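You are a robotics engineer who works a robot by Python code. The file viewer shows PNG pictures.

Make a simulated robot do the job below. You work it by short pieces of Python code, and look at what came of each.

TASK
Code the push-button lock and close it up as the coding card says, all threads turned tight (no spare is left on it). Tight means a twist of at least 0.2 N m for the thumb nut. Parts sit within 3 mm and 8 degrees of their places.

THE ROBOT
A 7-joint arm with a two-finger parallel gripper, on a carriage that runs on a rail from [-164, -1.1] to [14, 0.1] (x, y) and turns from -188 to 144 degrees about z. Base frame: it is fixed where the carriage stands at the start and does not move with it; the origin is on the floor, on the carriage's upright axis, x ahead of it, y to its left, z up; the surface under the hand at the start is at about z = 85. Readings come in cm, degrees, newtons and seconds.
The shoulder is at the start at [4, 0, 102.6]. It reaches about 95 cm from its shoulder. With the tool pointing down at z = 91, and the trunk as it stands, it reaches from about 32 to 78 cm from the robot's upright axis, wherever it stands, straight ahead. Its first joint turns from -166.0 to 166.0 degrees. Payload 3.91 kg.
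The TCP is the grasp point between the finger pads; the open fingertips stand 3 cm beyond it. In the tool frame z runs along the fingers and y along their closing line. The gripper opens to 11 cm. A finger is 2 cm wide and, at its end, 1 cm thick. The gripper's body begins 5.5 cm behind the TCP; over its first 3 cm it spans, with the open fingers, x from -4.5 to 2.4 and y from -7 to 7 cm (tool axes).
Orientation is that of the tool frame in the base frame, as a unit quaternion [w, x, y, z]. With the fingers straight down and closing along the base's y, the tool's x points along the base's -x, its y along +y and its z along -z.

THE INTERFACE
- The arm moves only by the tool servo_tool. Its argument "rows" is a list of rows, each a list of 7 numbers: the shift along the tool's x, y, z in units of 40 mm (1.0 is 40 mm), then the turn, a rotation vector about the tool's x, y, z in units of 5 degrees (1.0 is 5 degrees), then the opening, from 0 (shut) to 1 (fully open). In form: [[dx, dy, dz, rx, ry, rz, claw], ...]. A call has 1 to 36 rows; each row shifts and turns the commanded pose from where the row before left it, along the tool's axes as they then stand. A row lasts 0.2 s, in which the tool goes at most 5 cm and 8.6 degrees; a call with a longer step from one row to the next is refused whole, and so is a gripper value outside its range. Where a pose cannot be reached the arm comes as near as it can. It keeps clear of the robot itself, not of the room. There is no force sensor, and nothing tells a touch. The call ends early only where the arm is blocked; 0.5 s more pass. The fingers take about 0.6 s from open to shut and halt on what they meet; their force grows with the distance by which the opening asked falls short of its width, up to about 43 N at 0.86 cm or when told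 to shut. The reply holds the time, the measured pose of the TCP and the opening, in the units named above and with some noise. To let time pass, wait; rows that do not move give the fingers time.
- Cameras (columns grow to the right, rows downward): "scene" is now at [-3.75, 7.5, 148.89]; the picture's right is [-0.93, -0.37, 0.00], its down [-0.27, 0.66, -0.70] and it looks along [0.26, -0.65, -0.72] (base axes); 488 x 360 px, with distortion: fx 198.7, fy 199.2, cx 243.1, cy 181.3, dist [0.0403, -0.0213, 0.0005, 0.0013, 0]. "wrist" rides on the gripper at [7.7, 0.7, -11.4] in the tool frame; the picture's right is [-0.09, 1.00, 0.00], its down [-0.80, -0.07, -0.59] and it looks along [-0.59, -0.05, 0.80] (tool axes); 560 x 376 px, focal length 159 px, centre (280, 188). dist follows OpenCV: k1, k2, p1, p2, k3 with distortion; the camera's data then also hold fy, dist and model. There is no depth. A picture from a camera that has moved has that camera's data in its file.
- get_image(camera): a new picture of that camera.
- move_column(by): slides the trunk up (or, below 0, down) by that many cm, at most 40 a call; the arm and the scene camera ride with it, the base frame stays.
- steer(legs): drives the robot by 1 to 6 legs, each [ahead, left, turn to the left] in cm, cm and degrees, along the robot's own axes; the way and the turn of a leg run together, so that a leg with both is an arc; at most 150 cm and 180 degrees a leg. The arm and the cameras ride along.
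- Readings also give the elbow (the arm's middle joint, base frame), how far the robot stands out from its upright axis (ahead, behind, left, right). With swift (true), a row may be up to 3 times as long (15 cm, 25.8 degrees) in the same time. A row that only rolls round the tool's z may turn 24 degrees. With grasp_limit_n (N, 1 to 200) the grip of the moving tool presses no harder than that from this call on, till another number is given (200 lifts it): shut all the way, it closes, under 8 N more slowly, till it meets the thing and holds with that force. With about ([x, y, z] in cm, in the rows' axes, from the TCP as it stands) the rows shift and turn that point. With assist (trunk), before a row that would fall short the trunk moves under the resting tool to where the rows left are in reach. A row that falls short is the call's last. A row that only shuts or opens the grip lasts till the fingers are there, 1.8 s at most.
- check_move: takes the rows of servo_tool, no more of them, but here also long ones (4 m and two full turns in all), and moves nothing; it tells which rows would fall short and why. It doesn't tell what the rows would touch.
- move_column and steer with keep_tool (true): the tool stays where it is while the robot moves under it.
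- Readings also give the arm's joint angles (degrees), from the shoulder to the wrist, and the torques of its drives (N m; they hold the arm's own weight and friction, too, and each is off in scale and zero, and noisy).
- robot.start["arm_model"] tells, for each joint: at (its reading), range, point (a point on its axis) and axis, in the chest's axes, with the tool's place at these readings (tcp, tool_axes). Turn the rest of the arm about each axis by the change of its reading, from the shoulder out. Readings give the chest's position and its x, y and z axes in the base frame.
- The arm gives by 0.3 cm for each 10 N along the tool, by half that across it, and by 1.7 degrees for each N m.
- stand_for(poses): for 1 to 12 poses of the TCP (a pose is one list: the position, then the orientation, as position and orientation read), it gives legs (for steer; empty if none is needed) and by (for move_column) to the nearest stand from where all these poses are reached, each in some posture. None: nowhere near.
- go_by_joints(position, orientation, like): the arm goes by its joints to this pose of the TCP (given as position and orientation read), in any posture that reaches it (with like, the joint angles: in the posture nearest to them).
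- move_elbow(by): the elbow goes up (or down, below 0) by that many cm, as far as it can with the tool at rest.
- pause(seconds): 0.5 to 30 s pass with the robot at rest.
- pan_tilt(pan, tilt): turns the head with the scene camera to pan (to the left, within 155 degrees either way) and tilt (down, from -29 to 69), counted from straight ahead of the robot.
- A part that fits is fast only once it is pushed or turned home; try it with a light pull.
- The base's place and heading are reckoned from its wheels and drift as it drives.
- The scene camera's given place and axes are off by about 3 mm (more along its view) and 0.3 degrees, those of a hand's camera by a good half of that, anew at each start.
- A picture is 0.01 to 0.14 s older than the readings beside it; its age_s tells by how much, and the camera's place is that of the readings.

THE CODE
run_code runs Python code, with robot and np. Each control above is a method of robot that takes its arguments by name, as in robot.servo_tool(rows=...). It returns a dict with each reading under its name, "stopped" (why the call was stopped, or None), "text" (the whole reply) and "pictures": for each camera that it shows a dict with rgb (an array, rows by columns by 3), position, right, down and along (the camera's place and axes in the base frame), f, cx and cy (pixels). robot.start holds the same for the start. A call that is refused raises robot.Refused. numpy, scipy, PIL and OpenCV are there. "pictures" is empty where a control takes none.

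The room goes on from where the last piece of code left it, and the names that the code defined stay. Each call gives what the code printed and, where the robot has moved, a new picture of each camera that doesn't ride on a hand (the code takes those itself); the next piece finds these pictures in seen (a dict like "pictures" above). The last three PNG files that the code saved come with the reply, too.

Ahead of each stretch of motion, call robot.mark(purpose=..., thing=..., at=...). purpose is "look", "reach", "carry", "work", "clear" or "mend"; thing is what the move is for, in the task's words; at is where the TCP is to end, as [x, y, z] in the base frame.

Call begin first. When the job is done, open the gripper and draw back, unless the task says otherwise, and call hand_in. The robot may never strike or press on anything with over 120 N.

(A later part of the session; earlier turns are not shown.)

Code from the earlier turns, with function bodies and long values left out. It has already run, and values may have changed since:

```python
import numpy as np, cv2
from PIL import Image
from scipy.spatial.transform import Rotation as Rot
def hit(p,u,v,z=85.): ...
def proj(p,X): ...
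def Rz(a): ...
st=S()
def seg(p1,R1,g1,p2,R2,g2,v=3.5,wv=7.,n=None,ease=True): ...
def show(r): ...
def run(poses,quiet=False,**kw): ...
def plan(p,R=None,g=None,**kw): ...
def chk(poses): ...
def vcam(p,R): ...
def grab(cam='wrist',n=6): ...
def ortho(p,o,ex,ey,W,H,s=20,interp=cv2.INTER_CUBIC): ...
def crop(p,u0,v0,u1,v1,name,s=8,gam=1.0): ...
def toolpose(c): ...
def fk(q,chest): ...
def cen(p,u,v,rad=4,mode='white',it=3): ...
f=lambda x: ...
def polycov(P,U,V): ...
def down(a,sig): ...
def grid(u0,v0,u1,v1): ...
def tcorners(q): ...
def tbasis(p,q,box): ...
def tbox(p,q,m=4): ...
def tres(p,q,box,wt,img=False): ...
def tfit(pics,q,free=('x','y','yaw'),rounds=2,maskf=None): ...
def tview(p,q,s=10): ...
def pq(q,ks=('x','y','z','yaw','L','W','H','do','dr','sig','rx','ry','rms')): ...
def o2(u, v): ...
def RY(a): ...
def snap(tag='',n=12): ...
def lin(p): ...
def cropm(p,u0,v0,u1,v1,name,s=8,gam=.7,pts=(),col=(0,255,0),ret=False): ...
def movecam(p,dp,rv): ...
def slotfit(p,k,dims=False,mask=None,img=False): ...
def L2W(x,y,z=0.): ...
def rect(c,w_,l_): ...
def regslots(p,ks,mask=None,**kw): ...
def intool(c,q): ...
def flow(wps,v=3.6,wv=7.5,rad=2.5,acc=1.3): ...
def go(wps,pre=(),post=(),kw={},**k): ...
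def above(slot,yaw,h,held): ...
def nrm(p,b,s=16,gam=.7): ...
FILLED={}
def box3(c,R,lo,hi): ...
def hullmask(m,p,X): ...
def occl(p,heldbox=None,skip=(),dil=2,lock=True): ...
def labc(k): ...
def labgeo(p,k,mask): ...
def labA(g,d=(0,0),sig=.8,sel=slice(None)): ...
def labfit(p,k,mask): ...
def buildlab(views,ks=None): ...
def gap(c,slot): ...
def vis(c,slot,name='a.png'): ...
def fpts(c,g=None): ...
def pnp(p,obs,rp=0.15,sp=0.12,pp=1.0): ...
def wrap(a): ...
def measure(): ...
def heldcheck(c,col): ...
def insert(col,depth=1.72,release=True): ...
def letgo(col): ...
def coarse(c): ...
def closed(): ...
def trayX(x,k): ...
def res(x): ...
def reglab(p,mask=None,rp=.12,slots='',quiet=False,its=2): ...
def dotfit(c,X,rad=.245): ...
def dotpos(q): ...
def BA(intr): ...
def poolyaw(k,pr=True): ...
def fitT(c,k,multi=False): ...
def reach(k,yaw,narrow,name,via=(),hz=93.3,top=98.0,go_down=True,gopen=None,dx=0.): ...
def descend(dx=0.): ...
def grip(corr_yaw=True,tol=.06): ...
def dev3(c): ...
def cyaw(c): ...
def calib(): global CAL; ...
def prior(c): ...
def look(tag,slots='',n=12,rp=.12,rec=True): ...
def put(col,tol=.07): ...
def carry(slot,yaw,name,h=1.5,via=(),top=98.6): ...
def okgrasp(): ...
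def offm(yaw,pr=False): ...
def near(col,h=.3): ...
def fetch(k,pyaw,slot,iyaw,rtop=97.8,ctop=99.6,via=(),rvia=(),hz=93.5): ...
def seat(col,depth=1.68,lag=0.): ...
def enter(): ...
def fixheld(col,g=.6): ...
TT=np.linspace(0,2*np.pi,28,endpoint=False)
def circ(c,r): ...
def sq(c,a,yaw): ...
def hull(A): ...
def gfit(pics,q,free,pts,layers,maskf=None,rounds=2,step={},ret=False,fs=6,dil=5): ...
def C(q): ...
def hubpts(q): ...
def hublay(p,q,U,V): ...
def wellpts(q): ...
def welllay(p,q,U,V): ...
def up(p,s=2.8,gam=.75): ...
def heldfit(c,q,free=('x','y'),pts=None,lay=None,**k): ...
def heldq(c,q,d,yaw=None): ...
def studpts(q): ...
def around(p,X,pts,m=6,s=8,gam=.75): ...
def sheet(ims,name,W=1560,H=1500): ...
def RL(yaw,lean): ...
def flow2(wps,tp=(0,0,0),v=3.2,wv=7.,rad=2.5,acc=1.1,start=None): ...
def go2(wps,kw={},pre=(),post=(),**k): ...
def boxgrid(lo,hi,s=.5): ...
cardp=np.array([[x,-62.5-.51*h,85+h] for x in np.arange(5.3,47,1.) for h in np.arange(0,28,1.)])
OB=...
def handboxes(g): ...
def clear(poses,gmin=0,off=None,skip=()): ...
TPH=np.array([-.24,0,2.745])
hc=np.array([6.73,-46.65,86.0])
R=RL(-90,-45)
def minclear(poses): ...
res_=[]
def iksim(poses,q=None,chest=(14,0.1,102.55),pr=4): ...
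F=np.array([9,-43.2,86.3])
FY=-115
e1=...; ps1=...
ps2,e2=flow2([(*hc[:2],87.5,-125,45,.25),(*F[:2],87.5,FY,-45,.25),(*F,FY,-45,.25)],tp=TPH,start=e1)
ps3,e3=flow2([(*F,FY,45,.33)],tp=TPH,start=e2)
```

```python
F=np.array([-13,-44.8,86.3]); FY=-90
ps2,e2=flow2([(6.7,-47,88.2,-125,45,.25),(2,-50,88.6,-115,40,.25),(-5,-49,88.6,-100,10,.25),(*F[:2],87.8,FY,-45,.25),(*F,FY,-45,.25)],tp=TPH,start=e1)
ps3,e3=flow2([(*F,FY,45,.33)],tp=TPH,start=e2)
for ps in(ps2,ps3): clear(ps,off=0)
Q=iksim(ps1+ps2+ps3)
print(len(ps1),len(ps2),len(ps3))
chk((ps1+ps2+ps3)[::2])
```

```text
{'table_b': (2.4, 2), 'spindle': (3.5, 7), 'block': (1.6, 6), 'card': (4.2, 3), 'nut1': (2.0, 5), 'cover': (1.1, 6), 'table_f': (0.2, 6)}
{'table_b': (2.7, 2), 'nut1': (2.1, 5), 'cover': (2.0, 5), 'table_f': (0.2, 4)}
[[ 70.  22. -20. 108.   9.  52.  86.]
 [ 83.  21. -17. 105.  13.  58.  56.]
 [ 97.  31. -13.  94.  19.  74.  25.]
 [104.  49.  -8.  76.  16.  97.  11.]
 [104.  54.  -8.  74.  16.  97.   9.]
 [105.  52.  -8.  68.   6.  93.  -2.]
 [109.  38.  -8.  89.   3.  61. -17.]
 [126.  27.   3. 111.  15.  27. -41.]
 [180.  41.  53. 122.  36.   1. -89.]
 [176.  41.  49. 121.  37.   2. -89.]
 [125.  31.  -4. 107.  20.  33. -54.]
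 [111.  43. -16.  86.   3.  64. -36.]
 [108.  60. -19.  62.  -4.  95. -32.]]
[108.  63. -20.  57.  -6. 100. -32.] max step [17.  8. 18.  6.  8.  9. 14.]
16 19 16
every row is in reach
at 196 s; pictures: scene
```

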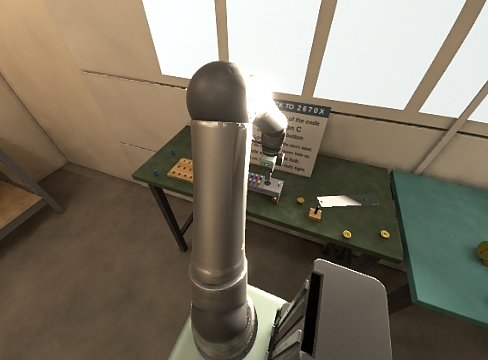

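```python
for F,FY in((np.array([-12.5,-45.,86.3]),-65),(np.array([-13.5,-45.5,86.3]),-50)):
    ps2,e2=flow2([(6.7,-47,88.5,-125,45,.25),(2,-50.5,89.2,-115,40,.25),(-5,-49.5,89.2,-90,10,.25),(*F[:2],88,FY,-45,.25),(*F,FY,-45,.25)],tp=TPH,start=e1)
    ps3,e3=flow2([(*F,FY,45,.33)],tp=TPH,start=e2)
    for ps in(ps2,ps3): clear(ps,off=0)
    Q=iksim(ps1+ps2+ps3)
```

```text
{'table_b': (2.4, 2), 'spindle': (3.5, 7), 'block': (1.5, 6), 'card': (4.2, 3), 'nut1': (1.5, 5), 'nut2': (3.3, 0), 'cover': (1.7, 4), 'table_f': (0.2, 6)}
{'table_b': (2.7, 2), 'nut1': (1.5, 5), 'nut2': (3.4, 0), 'cover': (2.3, 0), 'table_f': (0.2, 4)}
[[  70.   22.  -20.  108.    9.   52.   86.]
 [  83.   21.  -17.  105.   13.   58.   56.]
 [  97.   31.  -13.   94.   19.   74.   25.]
 [ 104.   49.   -8.   76.   16.   97.   11.]
 [ 104.   54.   -8.   74.   16.   97.    9.]
 [ 105.   53.   -8.   65.    5.   96.   -3.]
 [ 108.   40.   -7.   85.   -0.   67.  -21.]
 [ 125.   30.    4.  105.   10.   37.  -50.]
 [ 164.   36.   34.  112.   36.   27. -100.]
 [ 172.   43.   40.  111.   38.   28. -111.]
 [ 144.   34.   15.  105.   19.   35.  -82.]
 [ 119.   38.   -4.   94.   -4.   53.  -55.]
 [ 106.   50.  -13.   78.  -17.   76.  -43.]]
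[103.  56. -15.  72. -21.  85. -42.] max step [11.  5.  9.  6.  7.  8. 13.]
{'table_b': (2.4, 2), 'spindle': (3.5, 7), 'block': (1.5, 6), 'card': (4.2, 3), 'nut1': (1.9, 5), 'nut2': (3.2, 7), 'cover': (1.7, 6), 'table_f': (0.2, 6)}
{'table_b': (2.7, 2), 'block': (3.7, 0), 'nut1': (1.9, 5), 'nut2': (3.2, 7), 'cover': (2.0, 7), 'table_f': (0.2, 4)}
[[  70.   22.  -20.  108.    9.   52.   86.]
 [  83.   21.  -17.  105.   13.   58.   56.]
 [  97.   31.  -13.   94.   19.   74.   25.]
 [ 104.   49.   -8.   76.   16.   97.   11.]
 [ 104.   54.   -8.   74.   16.   97.    9.]
 [ 105.   53.   -8.   65.    5.   96.   -3.]
 [ 108.   40.   -7.   85.   -0.   67.  -21.]
 [ 125.   31.    4.  102.    8.   41.  -52.]
 [ 156.   36.   27.  105.   27.   36.  -97.]
 [ 167.   47.   34.  100.   30.   44. -115.]
 [ 153.   40.   23.   99.   19.   43.  -99.]
 [ 128.   37.    4.   94.   -3.   48.  -73.]
 [ 109.   44.   -9.   86.  -21.   63.  -54.]
 [ 101.   52.  -14.   79.  -29.   75.  -48.]]
[101.  52. -14.  79. -29.  75. -48.] max step [ 8.  5.  6.  6.  6.  7. 12.]
at 196 s; pictures: none, as the robot has not moved
```

```python
def dev3(c):
    r=c['read']; cp=c['cmd'][0]; ch=r.get('chest position') or [14,.1,102.55]; cz=102.55 if abs(ch[2]-102.55)<.35 else ch[2]
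    return .5*(np.array(r['position'])-cp)+.5*(fk(r['joint angles'],[14,0.1,cz])[0]-cp)
def prior(c): return c['cmd'][0]+dev3(c)*.9+np.r_[CAL[:2],CAL[4]]+c['cmd'][1].apply([CAL[2],CAL[3],0])
def plook(tag,n=20):
    c=snap(tag,n); c['filled']=dict(FILLED); c['prior']=prior(c); c['position']=c['position']+(c['prior']-toolpose(c)[0]); c['reg']=False; print('  prior off',(c['prior']-st.p).round(3),'dev',dev3(c).round(2)); return c
def cylpts(q):
    R=Rz(q['ayaw'])*Rot.from_euler('y',q['tilt'],degrees=True); c_=C(q); ring=q['r']*np.c_[np.cos(TT),np.sin(TT),0*TT]
    return c_+R.apply(np.r_[ring+[0,0,q['H']/2],ring-[0,0,q['H']/2]])
def cyllay(p,q,U,V):
    X=cylpts(q); P=proj(p,X); ax=X[:28].mean(0)-X[28:].mean(0); sil=polycov(hull(P),U,V); ls=[]
    for s_,sl in((1,slice(0,28)),(-1,slice(28,56))):
        if s_*ax@(p['position']-X[sl].mean(0))>0.5: ls.append(polycov(P[sl],U,V))
    return ls+[np.clip(sil-sum(ls),0,1)],sil
CO=np.r_[CAL[:2],CAL[4]]   # lock frame - arm frame, for the true TCP
robot.mark(purpose='mend',thing='brass hub (fell, lies upside down)',at=[*(hc-RL(-125,45).apply(TPH))])
tip0=st.p+st.R.apply(TPH)
go2([(*tip0[:2],96,-180,0,.1),(10.5,-47.2,96,-150,10,.33),(*(hc-CO)[:2],91,-125,45,.36),(*(hc-CO)[:2],88.6,-125,45,.36)],tp=TPH)
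c=plook('hoverHub2'); cH3=c
Image.fromarray(up(c)).save('a.png')
HC=dict(x=hc[0],y=hc[1],z=86.02,r=1.3,H=1.95,ayaw=0,tilt=0)
q,ims=gfit([c],HC,('x','y'),cylpts,cyllay,maskf=lambda p:occl(p,lock=False,dil=1),ret=True,rounds=3)
q,ims=gfit([c],q,('x','y','r','H'),cylpts,cyllay,maskf=lambda p:occl(p,lock=False,dil=1),ret=True)
sheet(ims+[cropm(c,220,115,345,215,'',9,.6,ret=True)],'b.png')
```

```text
pos [5.92, -48.51, 90.99] rpy [-116.   -23.7   39.5] w 3.99 stop None t 200.0
 q [104.1, 52.0, -7.5, 73.3, 15.6, 99.5, 9.9] tau [-0.85, -22.68, -1.14, -7.78, 0.05, 0.89, 0.02]
 err [ 0.   -0.19  0.28] [ 0.04 -0.    0.36]
[135]hoverHub2 cam-cmd [-0.02 -0.13  0.25] [ 0.27 -0.08  0.16] fk-cmd [ 0.11 -0.17  0.3 ]
  prior off [-0.301 -0.001  0.136] dev [ 0.06 -0.18  0.29]
  fit {'x': 6.64, 'y': -46.76, 'z': 86.02, 'r': 1.3, 'H': 1.95, 'ayaw': 0.0, 'tilt': 0.0, 'rms': 10.71}
  fit {'x': 6.74, 'y': -46.57, 'z': 86.02, 'r': 1.34, 'H': 0.53, 'ayaw': 0.0, 'tilt': 0.0, 'rms': 9.29}
at 200 s; pictures: scene, a.png, b.png
```

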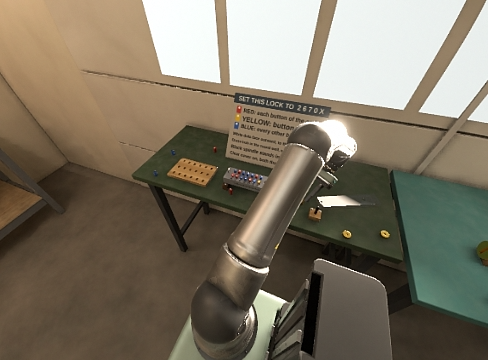

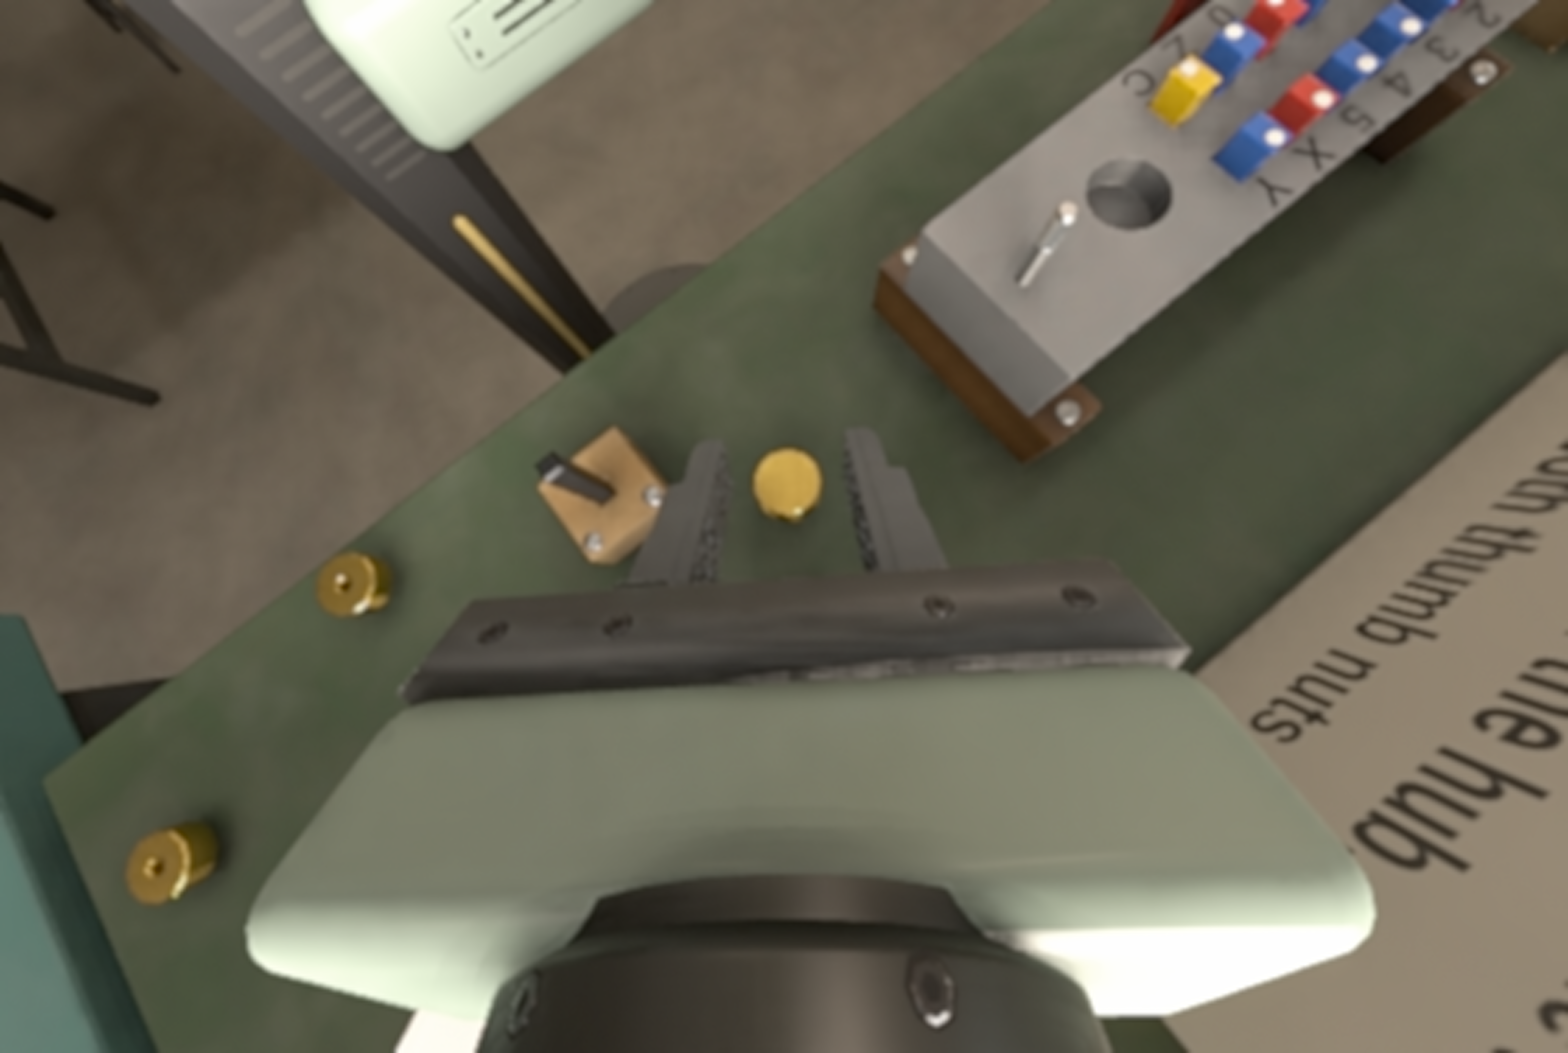

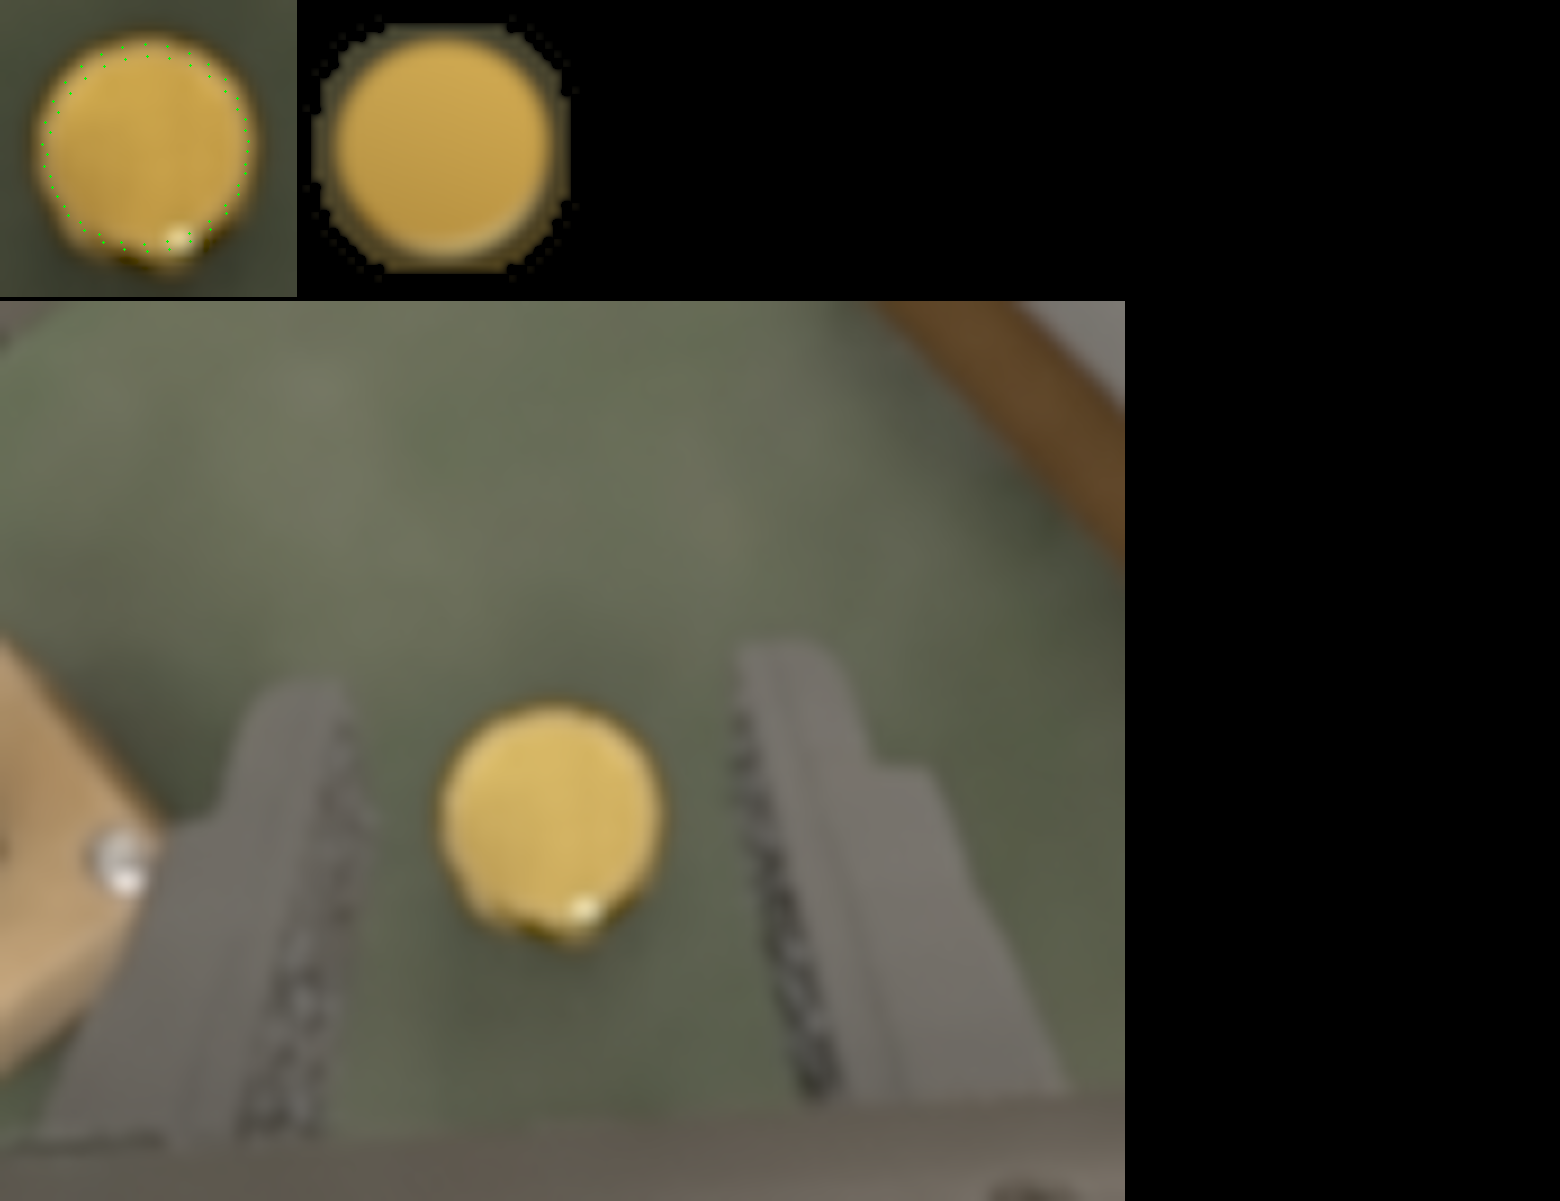

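```python
HC.update(x=6.64,y=-46.76)
TC=np.array([.193,.03,0])   # true tool origin in my camera-based tool frame
def intool2(c,X): pt,Rt=toolpose(c); return Rt.inv().apply(X-pt)-TC
def lowest(c):
    pt,Rt=toolpose(c); return min((pt+Rt.apply(TC+[x,0,3]))[2] for x in(-1,1))-85.05
d=intool2(c,C(HC)); print(d)
P=st.p+st.R.apply(d-TPH); print(P,st.p)
run(plan(P,n=4))
c=plook('graspHub2'); cH4=c
q,ims=gfit([c],HC,('x','y'),cylpts,cyllay,maskf=lambda p:occl(p,lock=False,dil=1),ret=True,rounds=3)
print('in tool',intool2(c,C(q)),'lowest corner',lowest(c))
sheet(ims+[cropm(c,220,115,345,215,'',9,.6,ret=True)],'b.png')
```

```text
[-2.307 -0.074  4.724]
[  5.82 -48.33  87.85] [  5.916 -48.322  90.711]
pos [5.77, -48.4, 88.02] rpy [-116.2  -23.7   39.4] w 3.99 stop None t 201.1
 q [104.2, 54.6, -7.6, 73.4, 15.8, 97.0, 9.0] tau [-0.09, -23.02, -1.35, -8.52, 0.05, 0.87, -0.12]
 err [-0.05 -0.07  0.17] [0.06 0.06 0.21]
[136]graspHub2 cam-cmd [-0.08 -0.16  0.24] [ 0.14 -0.09  0.12] fk-cmd [ 0.04 -0.13  0.25]
  prior off [-0.356  0.072  0.061] dev [-0.   -0.1   0.21]
  fit {'x': 6.65, 'y': -46.79, 'z': 86.02, 'r': 1.3, 'H': 1.95, 'ayaw': 0.0, 'tilt': 0.0, 'rms': 6.96}
in tool [-0.207  0.103  2.667] lowest corner 0.17292864562988086
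at 201 s; pictures: scene, b.png
```

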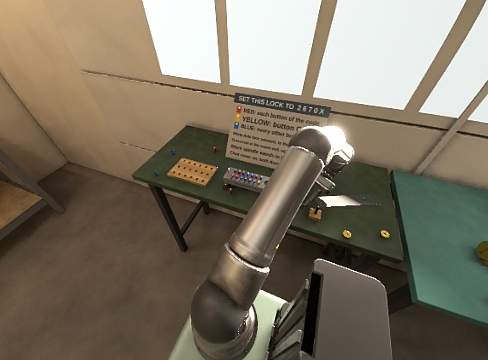

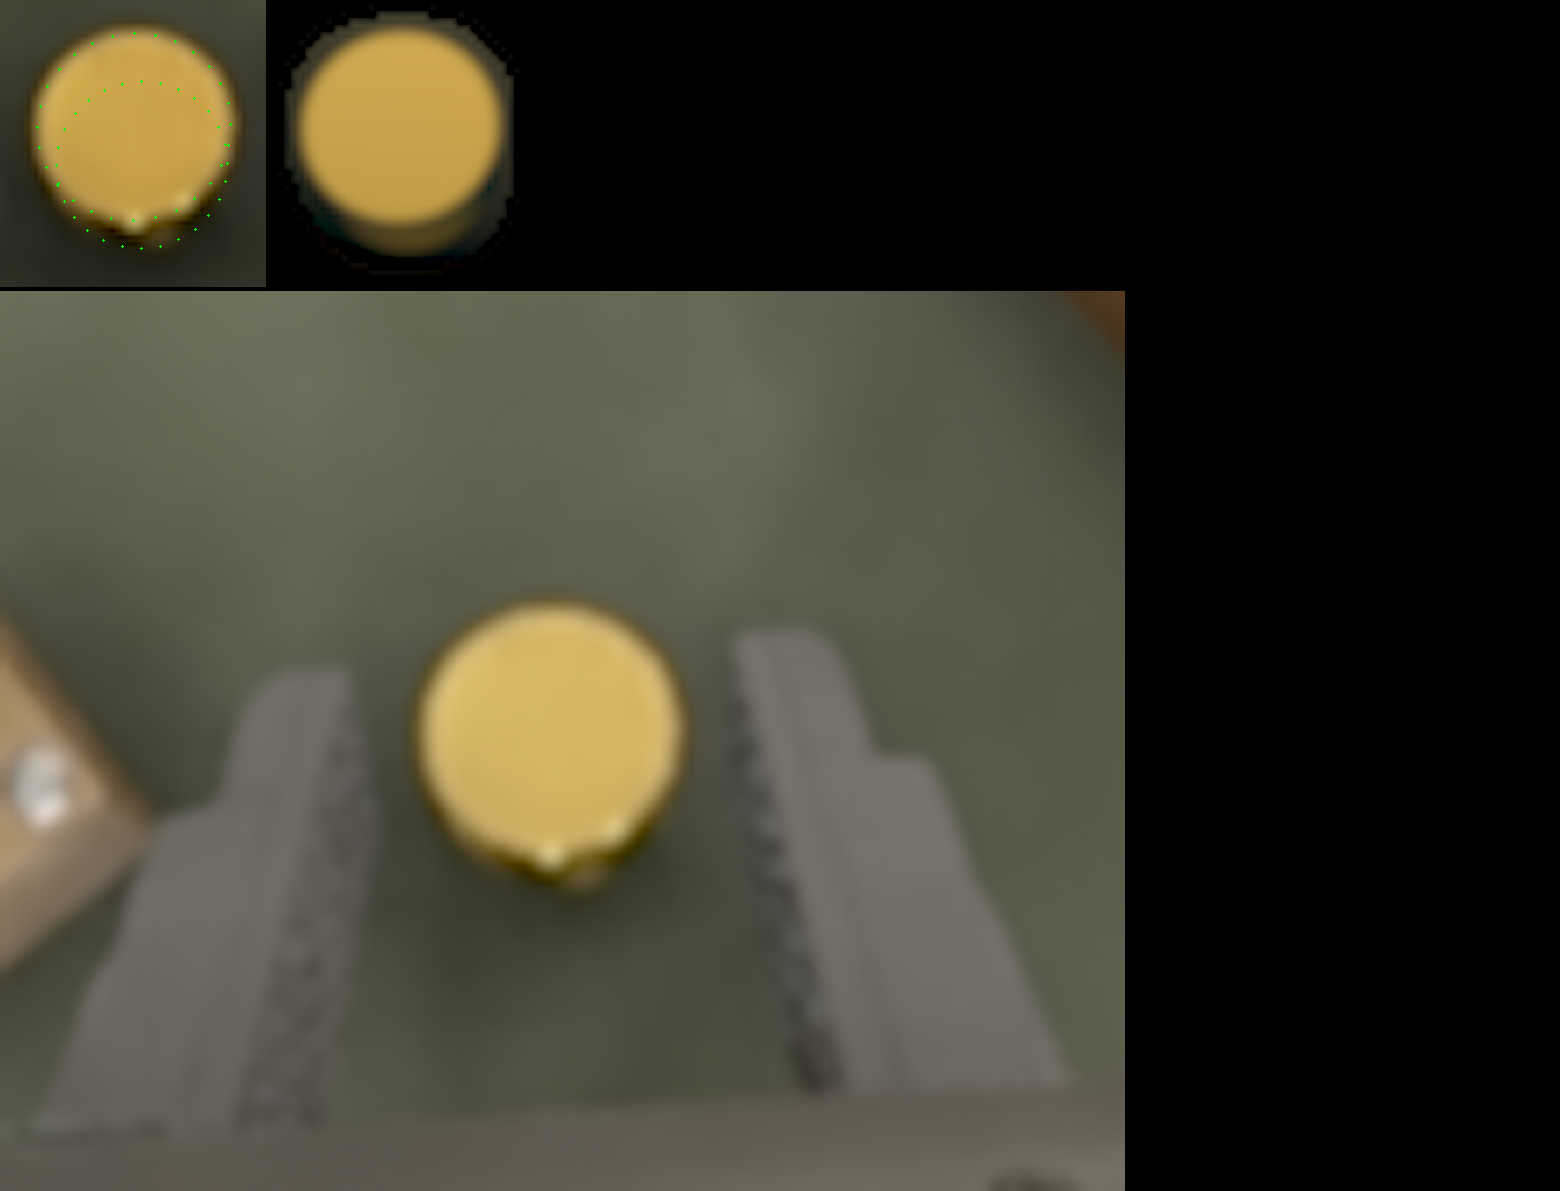

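```python
HC.update(q)
run([(st.p,st.R,0.)],grasp_limit_n=14)
c=plook('closedHub2'); cH5=c
q=gfit([c],HC,('x','y'),cylpts,cyllay,maskf=lambda p:occl(p,lock=False,dil=0)); d0=intool2(c,C(q)); print('in tool',d0)
run(plan(st.p+[0,0,1.5],n=3))
c=plook('liftHub2'); cH6=c
pt,Rt=toolpose(c); X=pt+Rt.apply(d0+TC)
q,ims=gfit([c],dict(HC,x=X[0],y=X[1],z=X[2]),('x','y'),cylpts,cyllay,maskf=lambda p:occl(p,lock=False,dil=0),ret=True); print('in tool',intool2(c,C(q)))
sheet([cropm(p,250,140,315,200,'',11,.6,ret=True) for p in(cH5,cH6)]+ims,'b.png')
```

```text
pos [5.76, -48.4, 88.05] rpy [-116.2  -23.7   39.4] w 2.5 stop None t 202.5
 q [104.2, 54.6, -7.6, 73.4, 15.8, 97.0, 9.0] tau [-0.35, -22.3, -1.66, -7.72, 0.07, 0.88, -0.03]
 err [-0.06 -0.07  0.2 ] [0.06 0.06 0.21]
[137]closedHub2 cam-cmd [-0.08 -0.16  0.27] [ 0.1 -0.1  0.1] fk-cmd [ 0.04 -0.13  0.25]
  prior off [-0.361  0.072  0.074] dev [-0.01 -0.1   0.22]
  fit {'x': 6.63, 'y': -46.7, 'z': 86.02, 'r': 1.3, 'H': 1.95, 'ayaw': 0.0, 'tilt': 0.0, 'rms': 9.21}
in tool [-0.168  0.036  2.725]
pos [5.71, -48.37, 89.62] rpy [-116.2  -23.7   39.4] w 2.5 stop None t 203.5
 q [104.1, 53.2, -7.8, 73.4, 15.8, 98.2, 9.3] tau [-0.74, -22.8, -1.33, -8.28, 0.06, 1.09, -0.09]
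 err [-0.11 -0.04  0.27] [0.06 0.06 0.21]
[138]liftHub2 cam-cmd [-0.08 -0.2   0.2 ] [ 0.13 -0.15  0.08] fk-cmd [ 0.02 -0.15  0.27]
  prior off [-0.392  0.074  0.116] dev [-0.04 -0.1   0.27]
  fit {'x': 6.6, 'y': -46.7, 'z': 87.56, 'r': 1.3, 'H': 1.95, 'ayaw': 0.0, 'tilt': 0.0, 'rms': 9.92}
in tool [-0.169  0.043  2.723]
at 203 s; pictures: scene, b.png
```

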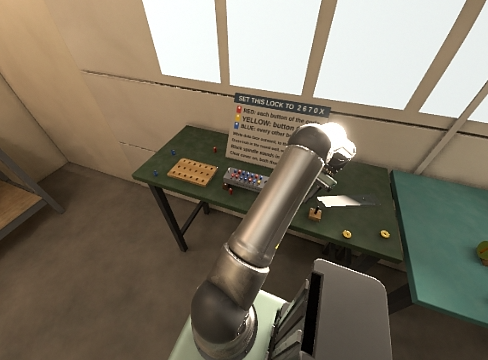

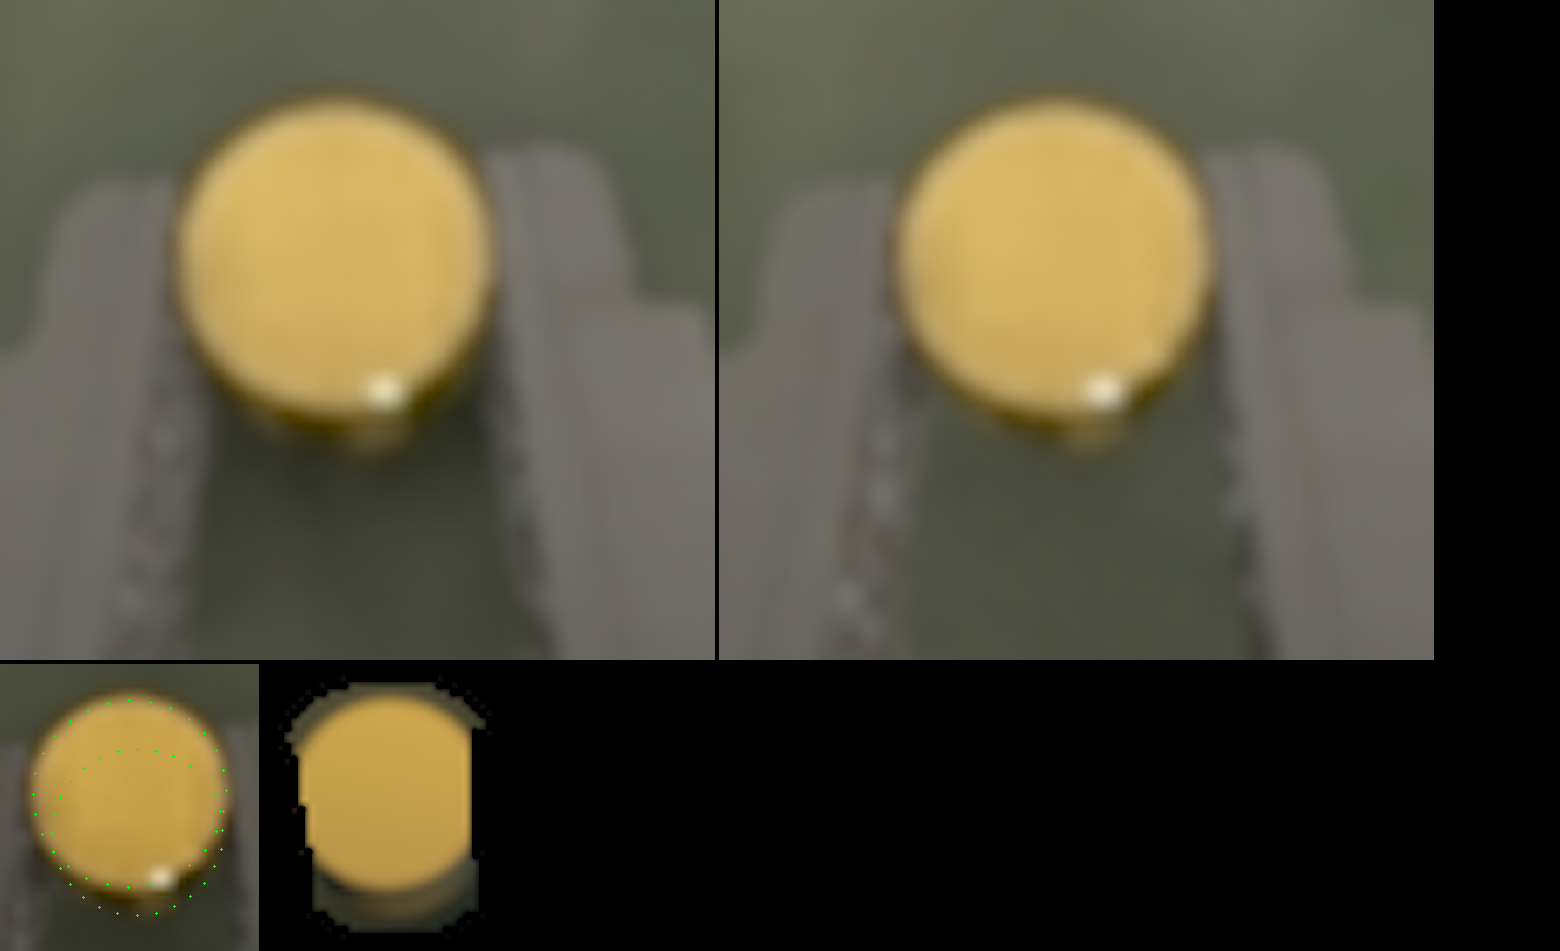

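```python
for uv in((343,583),(154,867)): print(hit(cH3,uv[0]/2.8-.32,uv[1]/2.8-.32,87.))
TP=np.array([-.17,0,2.72]); F=np.array([-13.5,-45.5,86.35]); FY=-50; Fc=F-CO
wps=[(6.6,-47.6,88.8,-125,45,0),(2,-50.7,89.2,-115,40,0),(-5,-49.7,89.2,-90,10,0),(*Fc[:2],88.4,FY,-42,0),(*Fc[:2],87.0,FY,-45,0)]
ps,_=flow2(wps,tp=TP,v=2.8,wv=6.5); clear(ps,gmin=.23,off=CO); chk(ps)
robot.mark(purpose='mend',thing='brass hub (first quarter turn)',at=[*(F-RL(FY,-45).apply(TP))])
go2(wps,tp=TP,v=2.8,wv=6.5)
c=plook('sideHub'); cH7=c
Image.fromarray(up(c)).save('a.png')
sheet([cropm(p,250,140,315,200,'',11,.6,ret=True) for p in(cH6,cH7)],'b.png')
pt,Rt=toolpose(c); print(pt+Rt.apply(TP+TC),lowest(c))
```

```text
[-10.273 -38.493  87.   ]
[-21.786 -43.243  87.   ]
{'table_b': (3.1, 2), 'spindle': (4.0, 7), 'block': (2.0, 6), 'card': (4.6, 3), 'nut1': (2.4, 5), 'nut2': (3.7, 7), 'cover': (1.7, 6), 'table_f': (0.9, 4)}
every row is in reach
pos [-14.56, -44.38, 89.15] rpy [-58.9 -27.  -37.3] w 2.5 stop None t 209.4
 q [131.3, 41.6, -13.5, 99.7, 64.1, 63.9, -135.4] tau [-0.86, -19.24, -1.46, -8.04, 0.5, 0.65, -0.07]
 err [ 0.05 -0.22  0.35] [-0.06  0.2   0.28]
[139]sideHub cam-cmd [0.07 0.07 0.3 ] [0.01 0.09 0.36] fk-cmd [ 0.23 -0.22  0.16]
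  prior off [-0.059 -0.142  0.372] dev [ 0.14 -0.22  0.25]
[-13.415 -45.73   87.233] 1.15859158033237
at 209 s; pictures: scene, a.png, b.png
```

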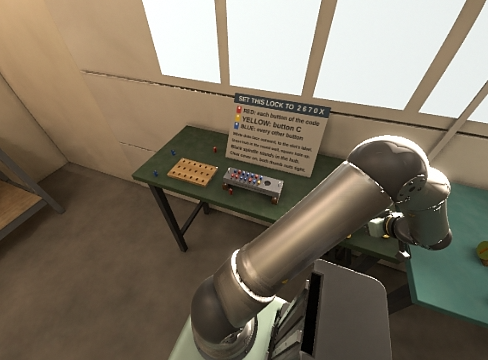

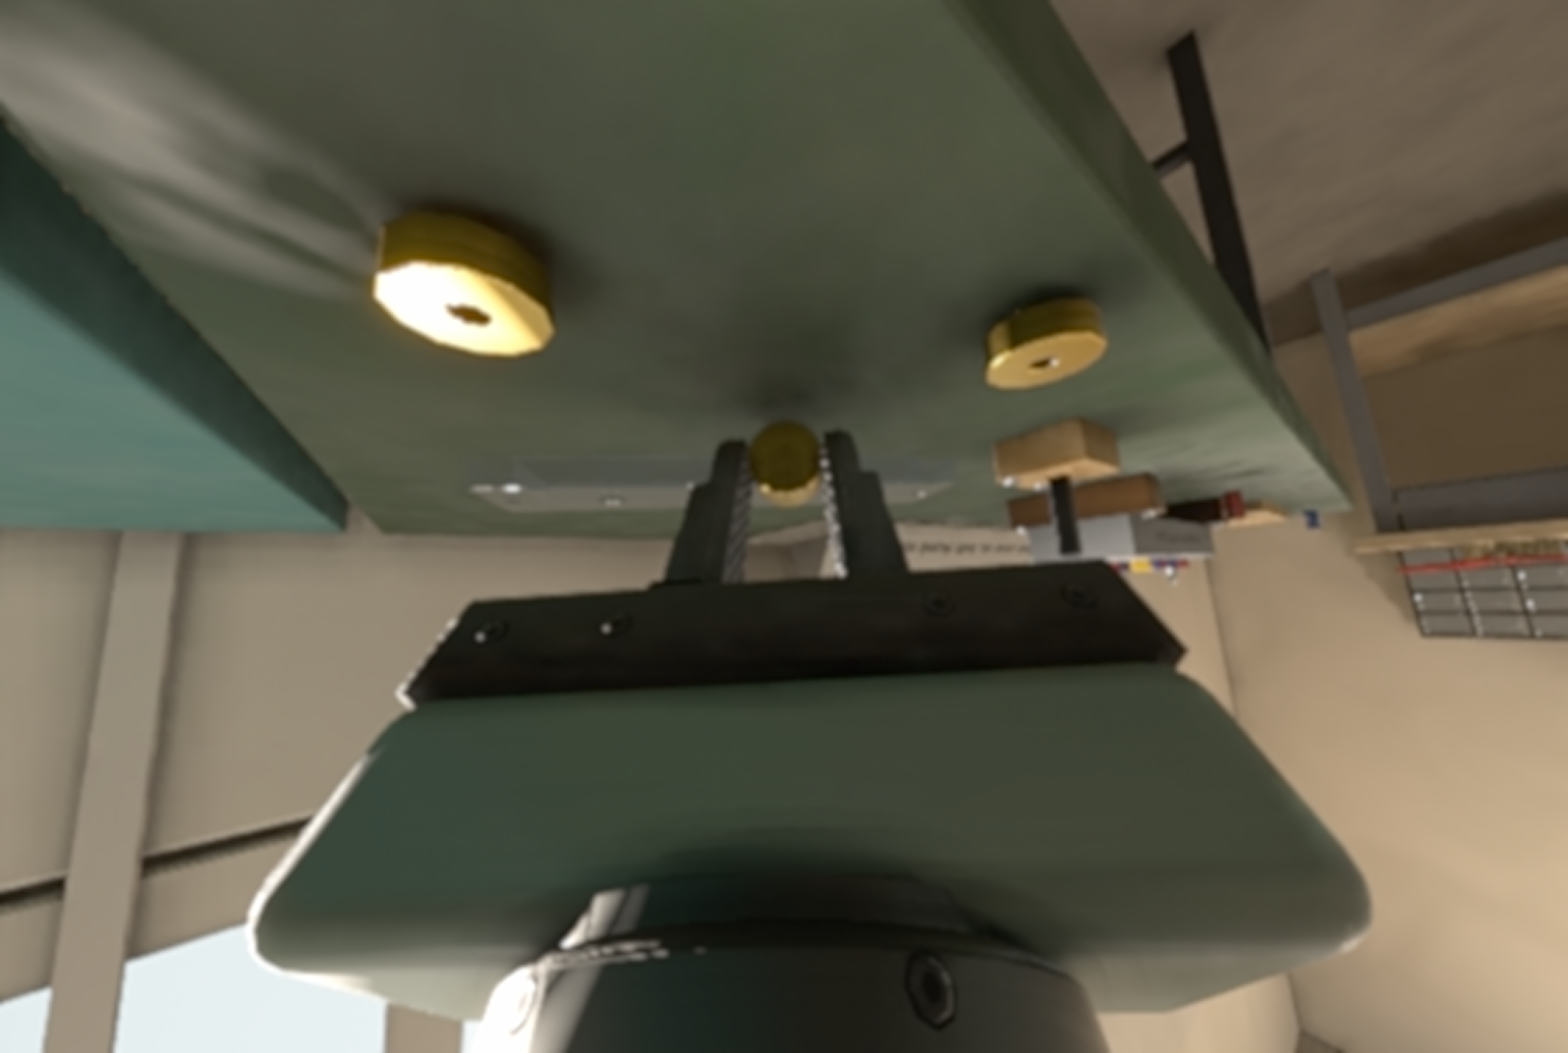

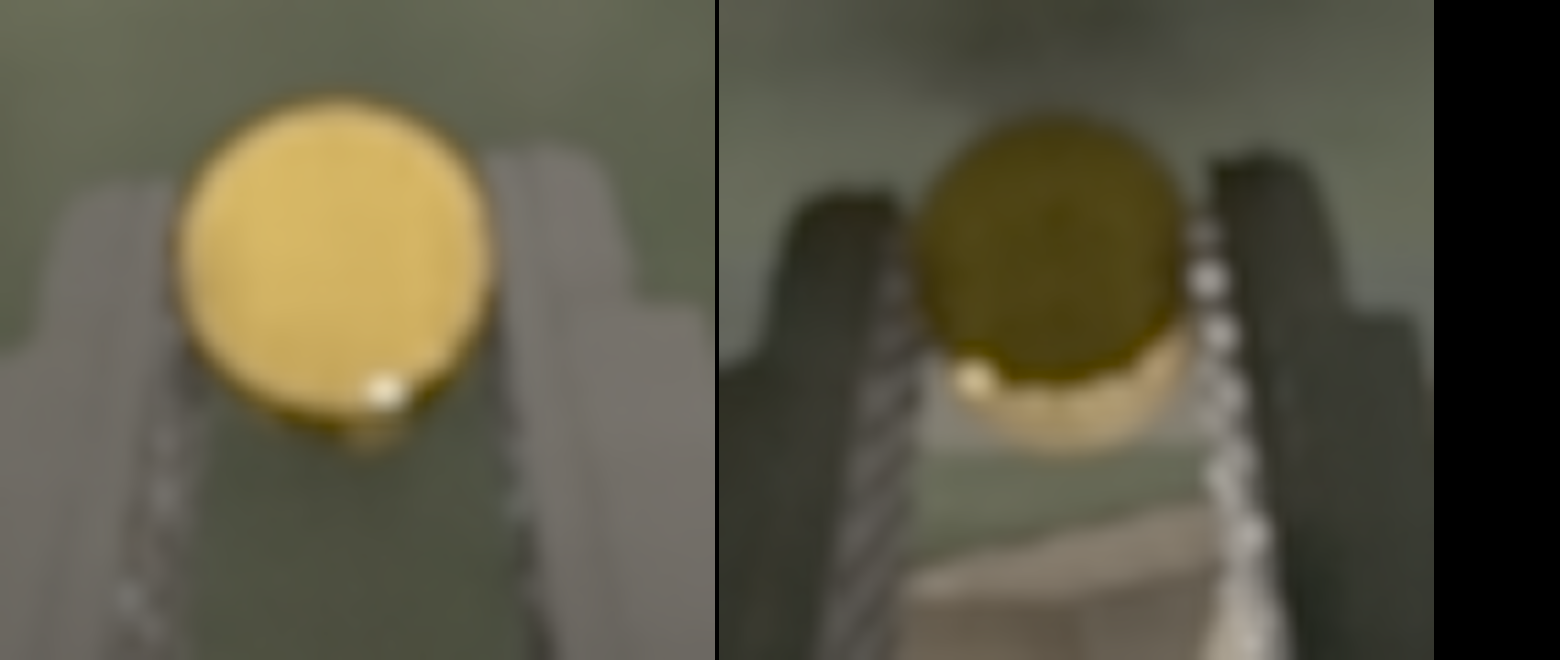

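```python
run(plan(st.p-[0,0,.9],n=4))
c=plook('sideDown'); cH8=c; pt,Rt=toolpose(c); Xs=pt+Rt.apply(TP+TC); print(Xs,lowest(c))
sheet([cropm(p,250,130,315,200,'',11,.6,ret=True) for p in(cH7,cH8)],'b.png')
```

```text
pos [-14.58, -44.32, 88.24] rpy [-58.9 -27.  -37.3] w 2.5 stop None t 210.6
 q [131.6, 42.7, -13.3, 99.6, 64.6, 63.5, -136.3] tau [0.31, -17.49, -1.31, -7.14, 0.17, 0.38, -0.11]
 err [ 0.03 -0.16  0.34] [-0.06  0.2   0.28]
[140]sideDown cam-cmd [-0.12 -0.16  0.31] [-0.07  0.16  0.28] fk-cmd [ 0.1  -0.14  0.06]
  prior off [-0.122 -0.08   0.327] dev [ 0.07 -0.15  0.2 ]
[-13.483 -45.674  86.289] 0.21386550189193088
at 211 s; pictures: scene, b.png
```

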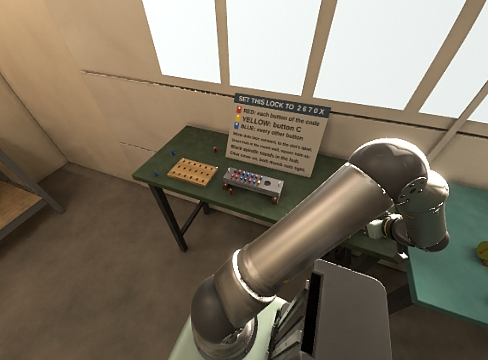

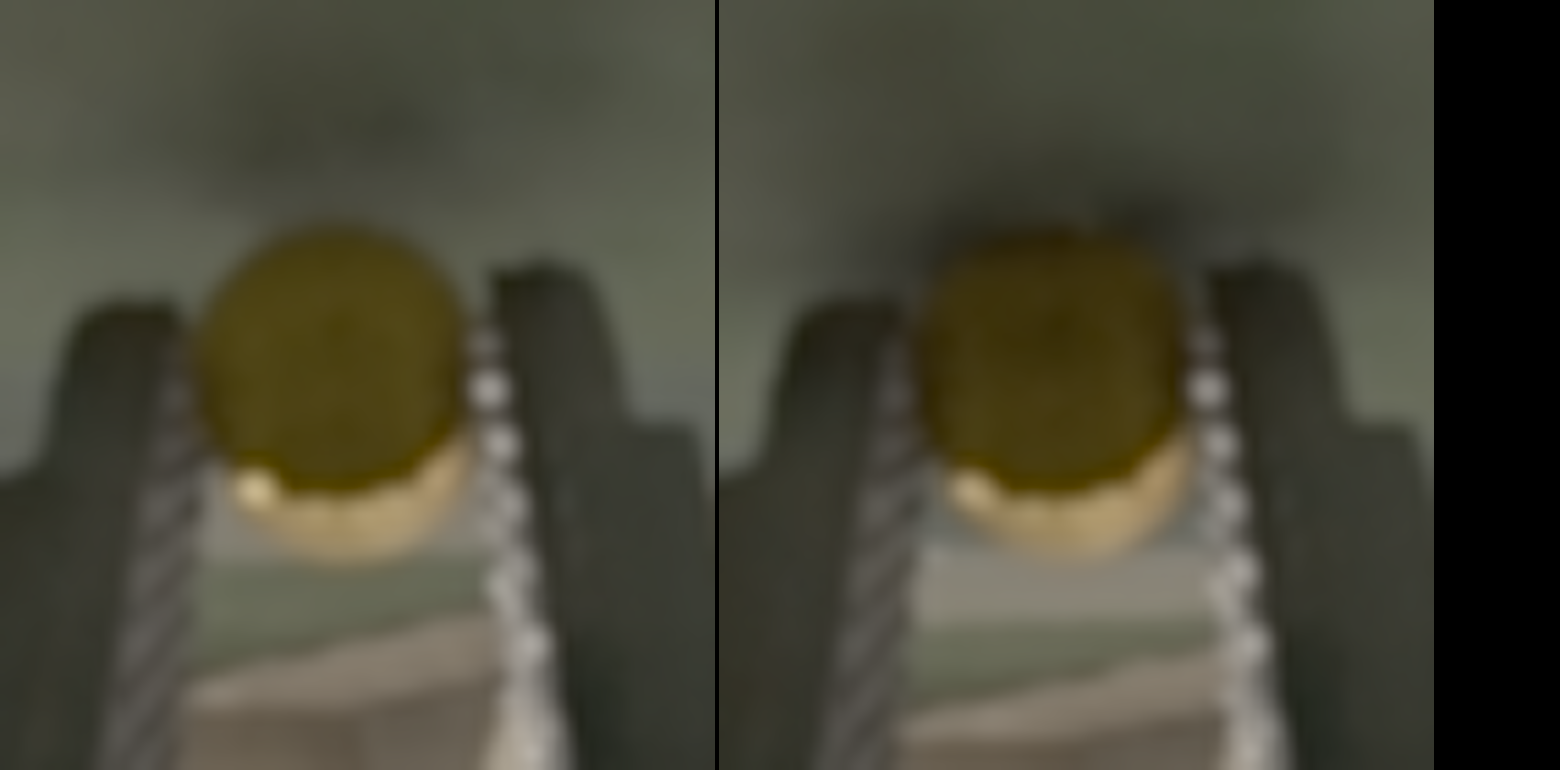

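```python
g=3.5/11
run([(st.p,st.R,g)],quiet=True)
c=plook('sideRel'); cH9=c
az=180+FY
HS=dict(x=Xs[0],y=Xs[1],z=86.35,r=1.3,H=1.95,ayaw=az,tilt=90)
TM=np.array([0,0,2.72]); TP2=np.array([.2,0,2.72])
Xc=np.array([Xs[0],Xs[1],86.35])-CO-np.array([.0,-.12,.2])
end=Xc+RL(FY,45).apply(TM-TP2); cur=st.p+st.R.apply(TM); print(cur,end)
wps=[(*(cur*.8+end*.2+[0,0,.3]),FY,-32,g),(*(cur*.2+end*.8+[0,0,.3]),FY,32,g),(*(end+[0,0,.08]),FY,45,g)]
ps,_=flow2(wps,tp=TM,wv=6.5); clear(ps,off=CO+[0,0,.2]); chk(ps)
robot.mark(purpose='mend',thing='brass hub (grip anew on its side)',at=[*ps[-1][0]])
sheet([cropm(p,245,130,320,200,'',10,.6,ret=True) for p in(cH8,cH9)],'a.png')
go2(wps,tp=TM,wv=6.5)
c=plook('sideGrasp'); cH10=c
q,ims=gfit([c],HS,('x','y','ayaw'),cylpts,cyllay,maskf=lambda p:occl(p,lock=False,dil=1),ret=True,rounds=3)
print('in tool',intool2(c,C(q)),'lowest corner',lowest(c))
sheet(ims+[cropm(c,220,115,345,215,'',9,.6,ret=True)],'b.png')
Image.fromarray(up(c)).save('c.png')
```

```text
[141]sideRel cam-cmd [-0.07 -0.16  0.09] [-0.04  0.12  0.36] fk-cmd [ 0.15 -0.21 -0.03]
  prior off [-0.122 -0.122  0.209] dev [ 0.07 -0.2   0.07]
[-13.375 -45.629  85.98 ] [-13.19  -45.883  85.999]
{'table_b': (2.7, 2), 'block': (3.8, 0), 'nut1': (1.7, 5), 'nut2': (3.1, 7), 'cover': (1.7, 7), 'table_f': (0.3, 6)}
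every row is in reach
pos [-11.98, -47.58, 88.23] rpy [-59.4  27.   37.6] w 3.47 stop None t 215.0
 q [79.9, 64.7, -52.9, 78.0, 5.2, 71.4, -71.1] tau [-0.41, -20.87, -7.66, -6.11, -0.76, 0.4, -0.11]
 err [-0.03 -0.22  0.23] [ 0.11 -0.02 -0.11]
[142]sideGrasp cam-cmd [ 0.   -0.27  0.33] [0.19 0.06 0.05] fk-cmd [ 0.13 -0.22  0.26]
  prior off [-0.136 -0.141  0.095] dev [ 0.05 -0.22  0.25]
  fit {'x': -12.87, 'y': -45.3, 'z': 86.35, 'r': 1.3, 'H': 1.95, 'ayaw': 129.85, 'tilt': 90.0, 'rms': 31.38}
in tool [0.102 0.786 2.777] lowest corner 0.3601995413468728
at 215 s; pictures: scene, a.png, b.png, c.png
```

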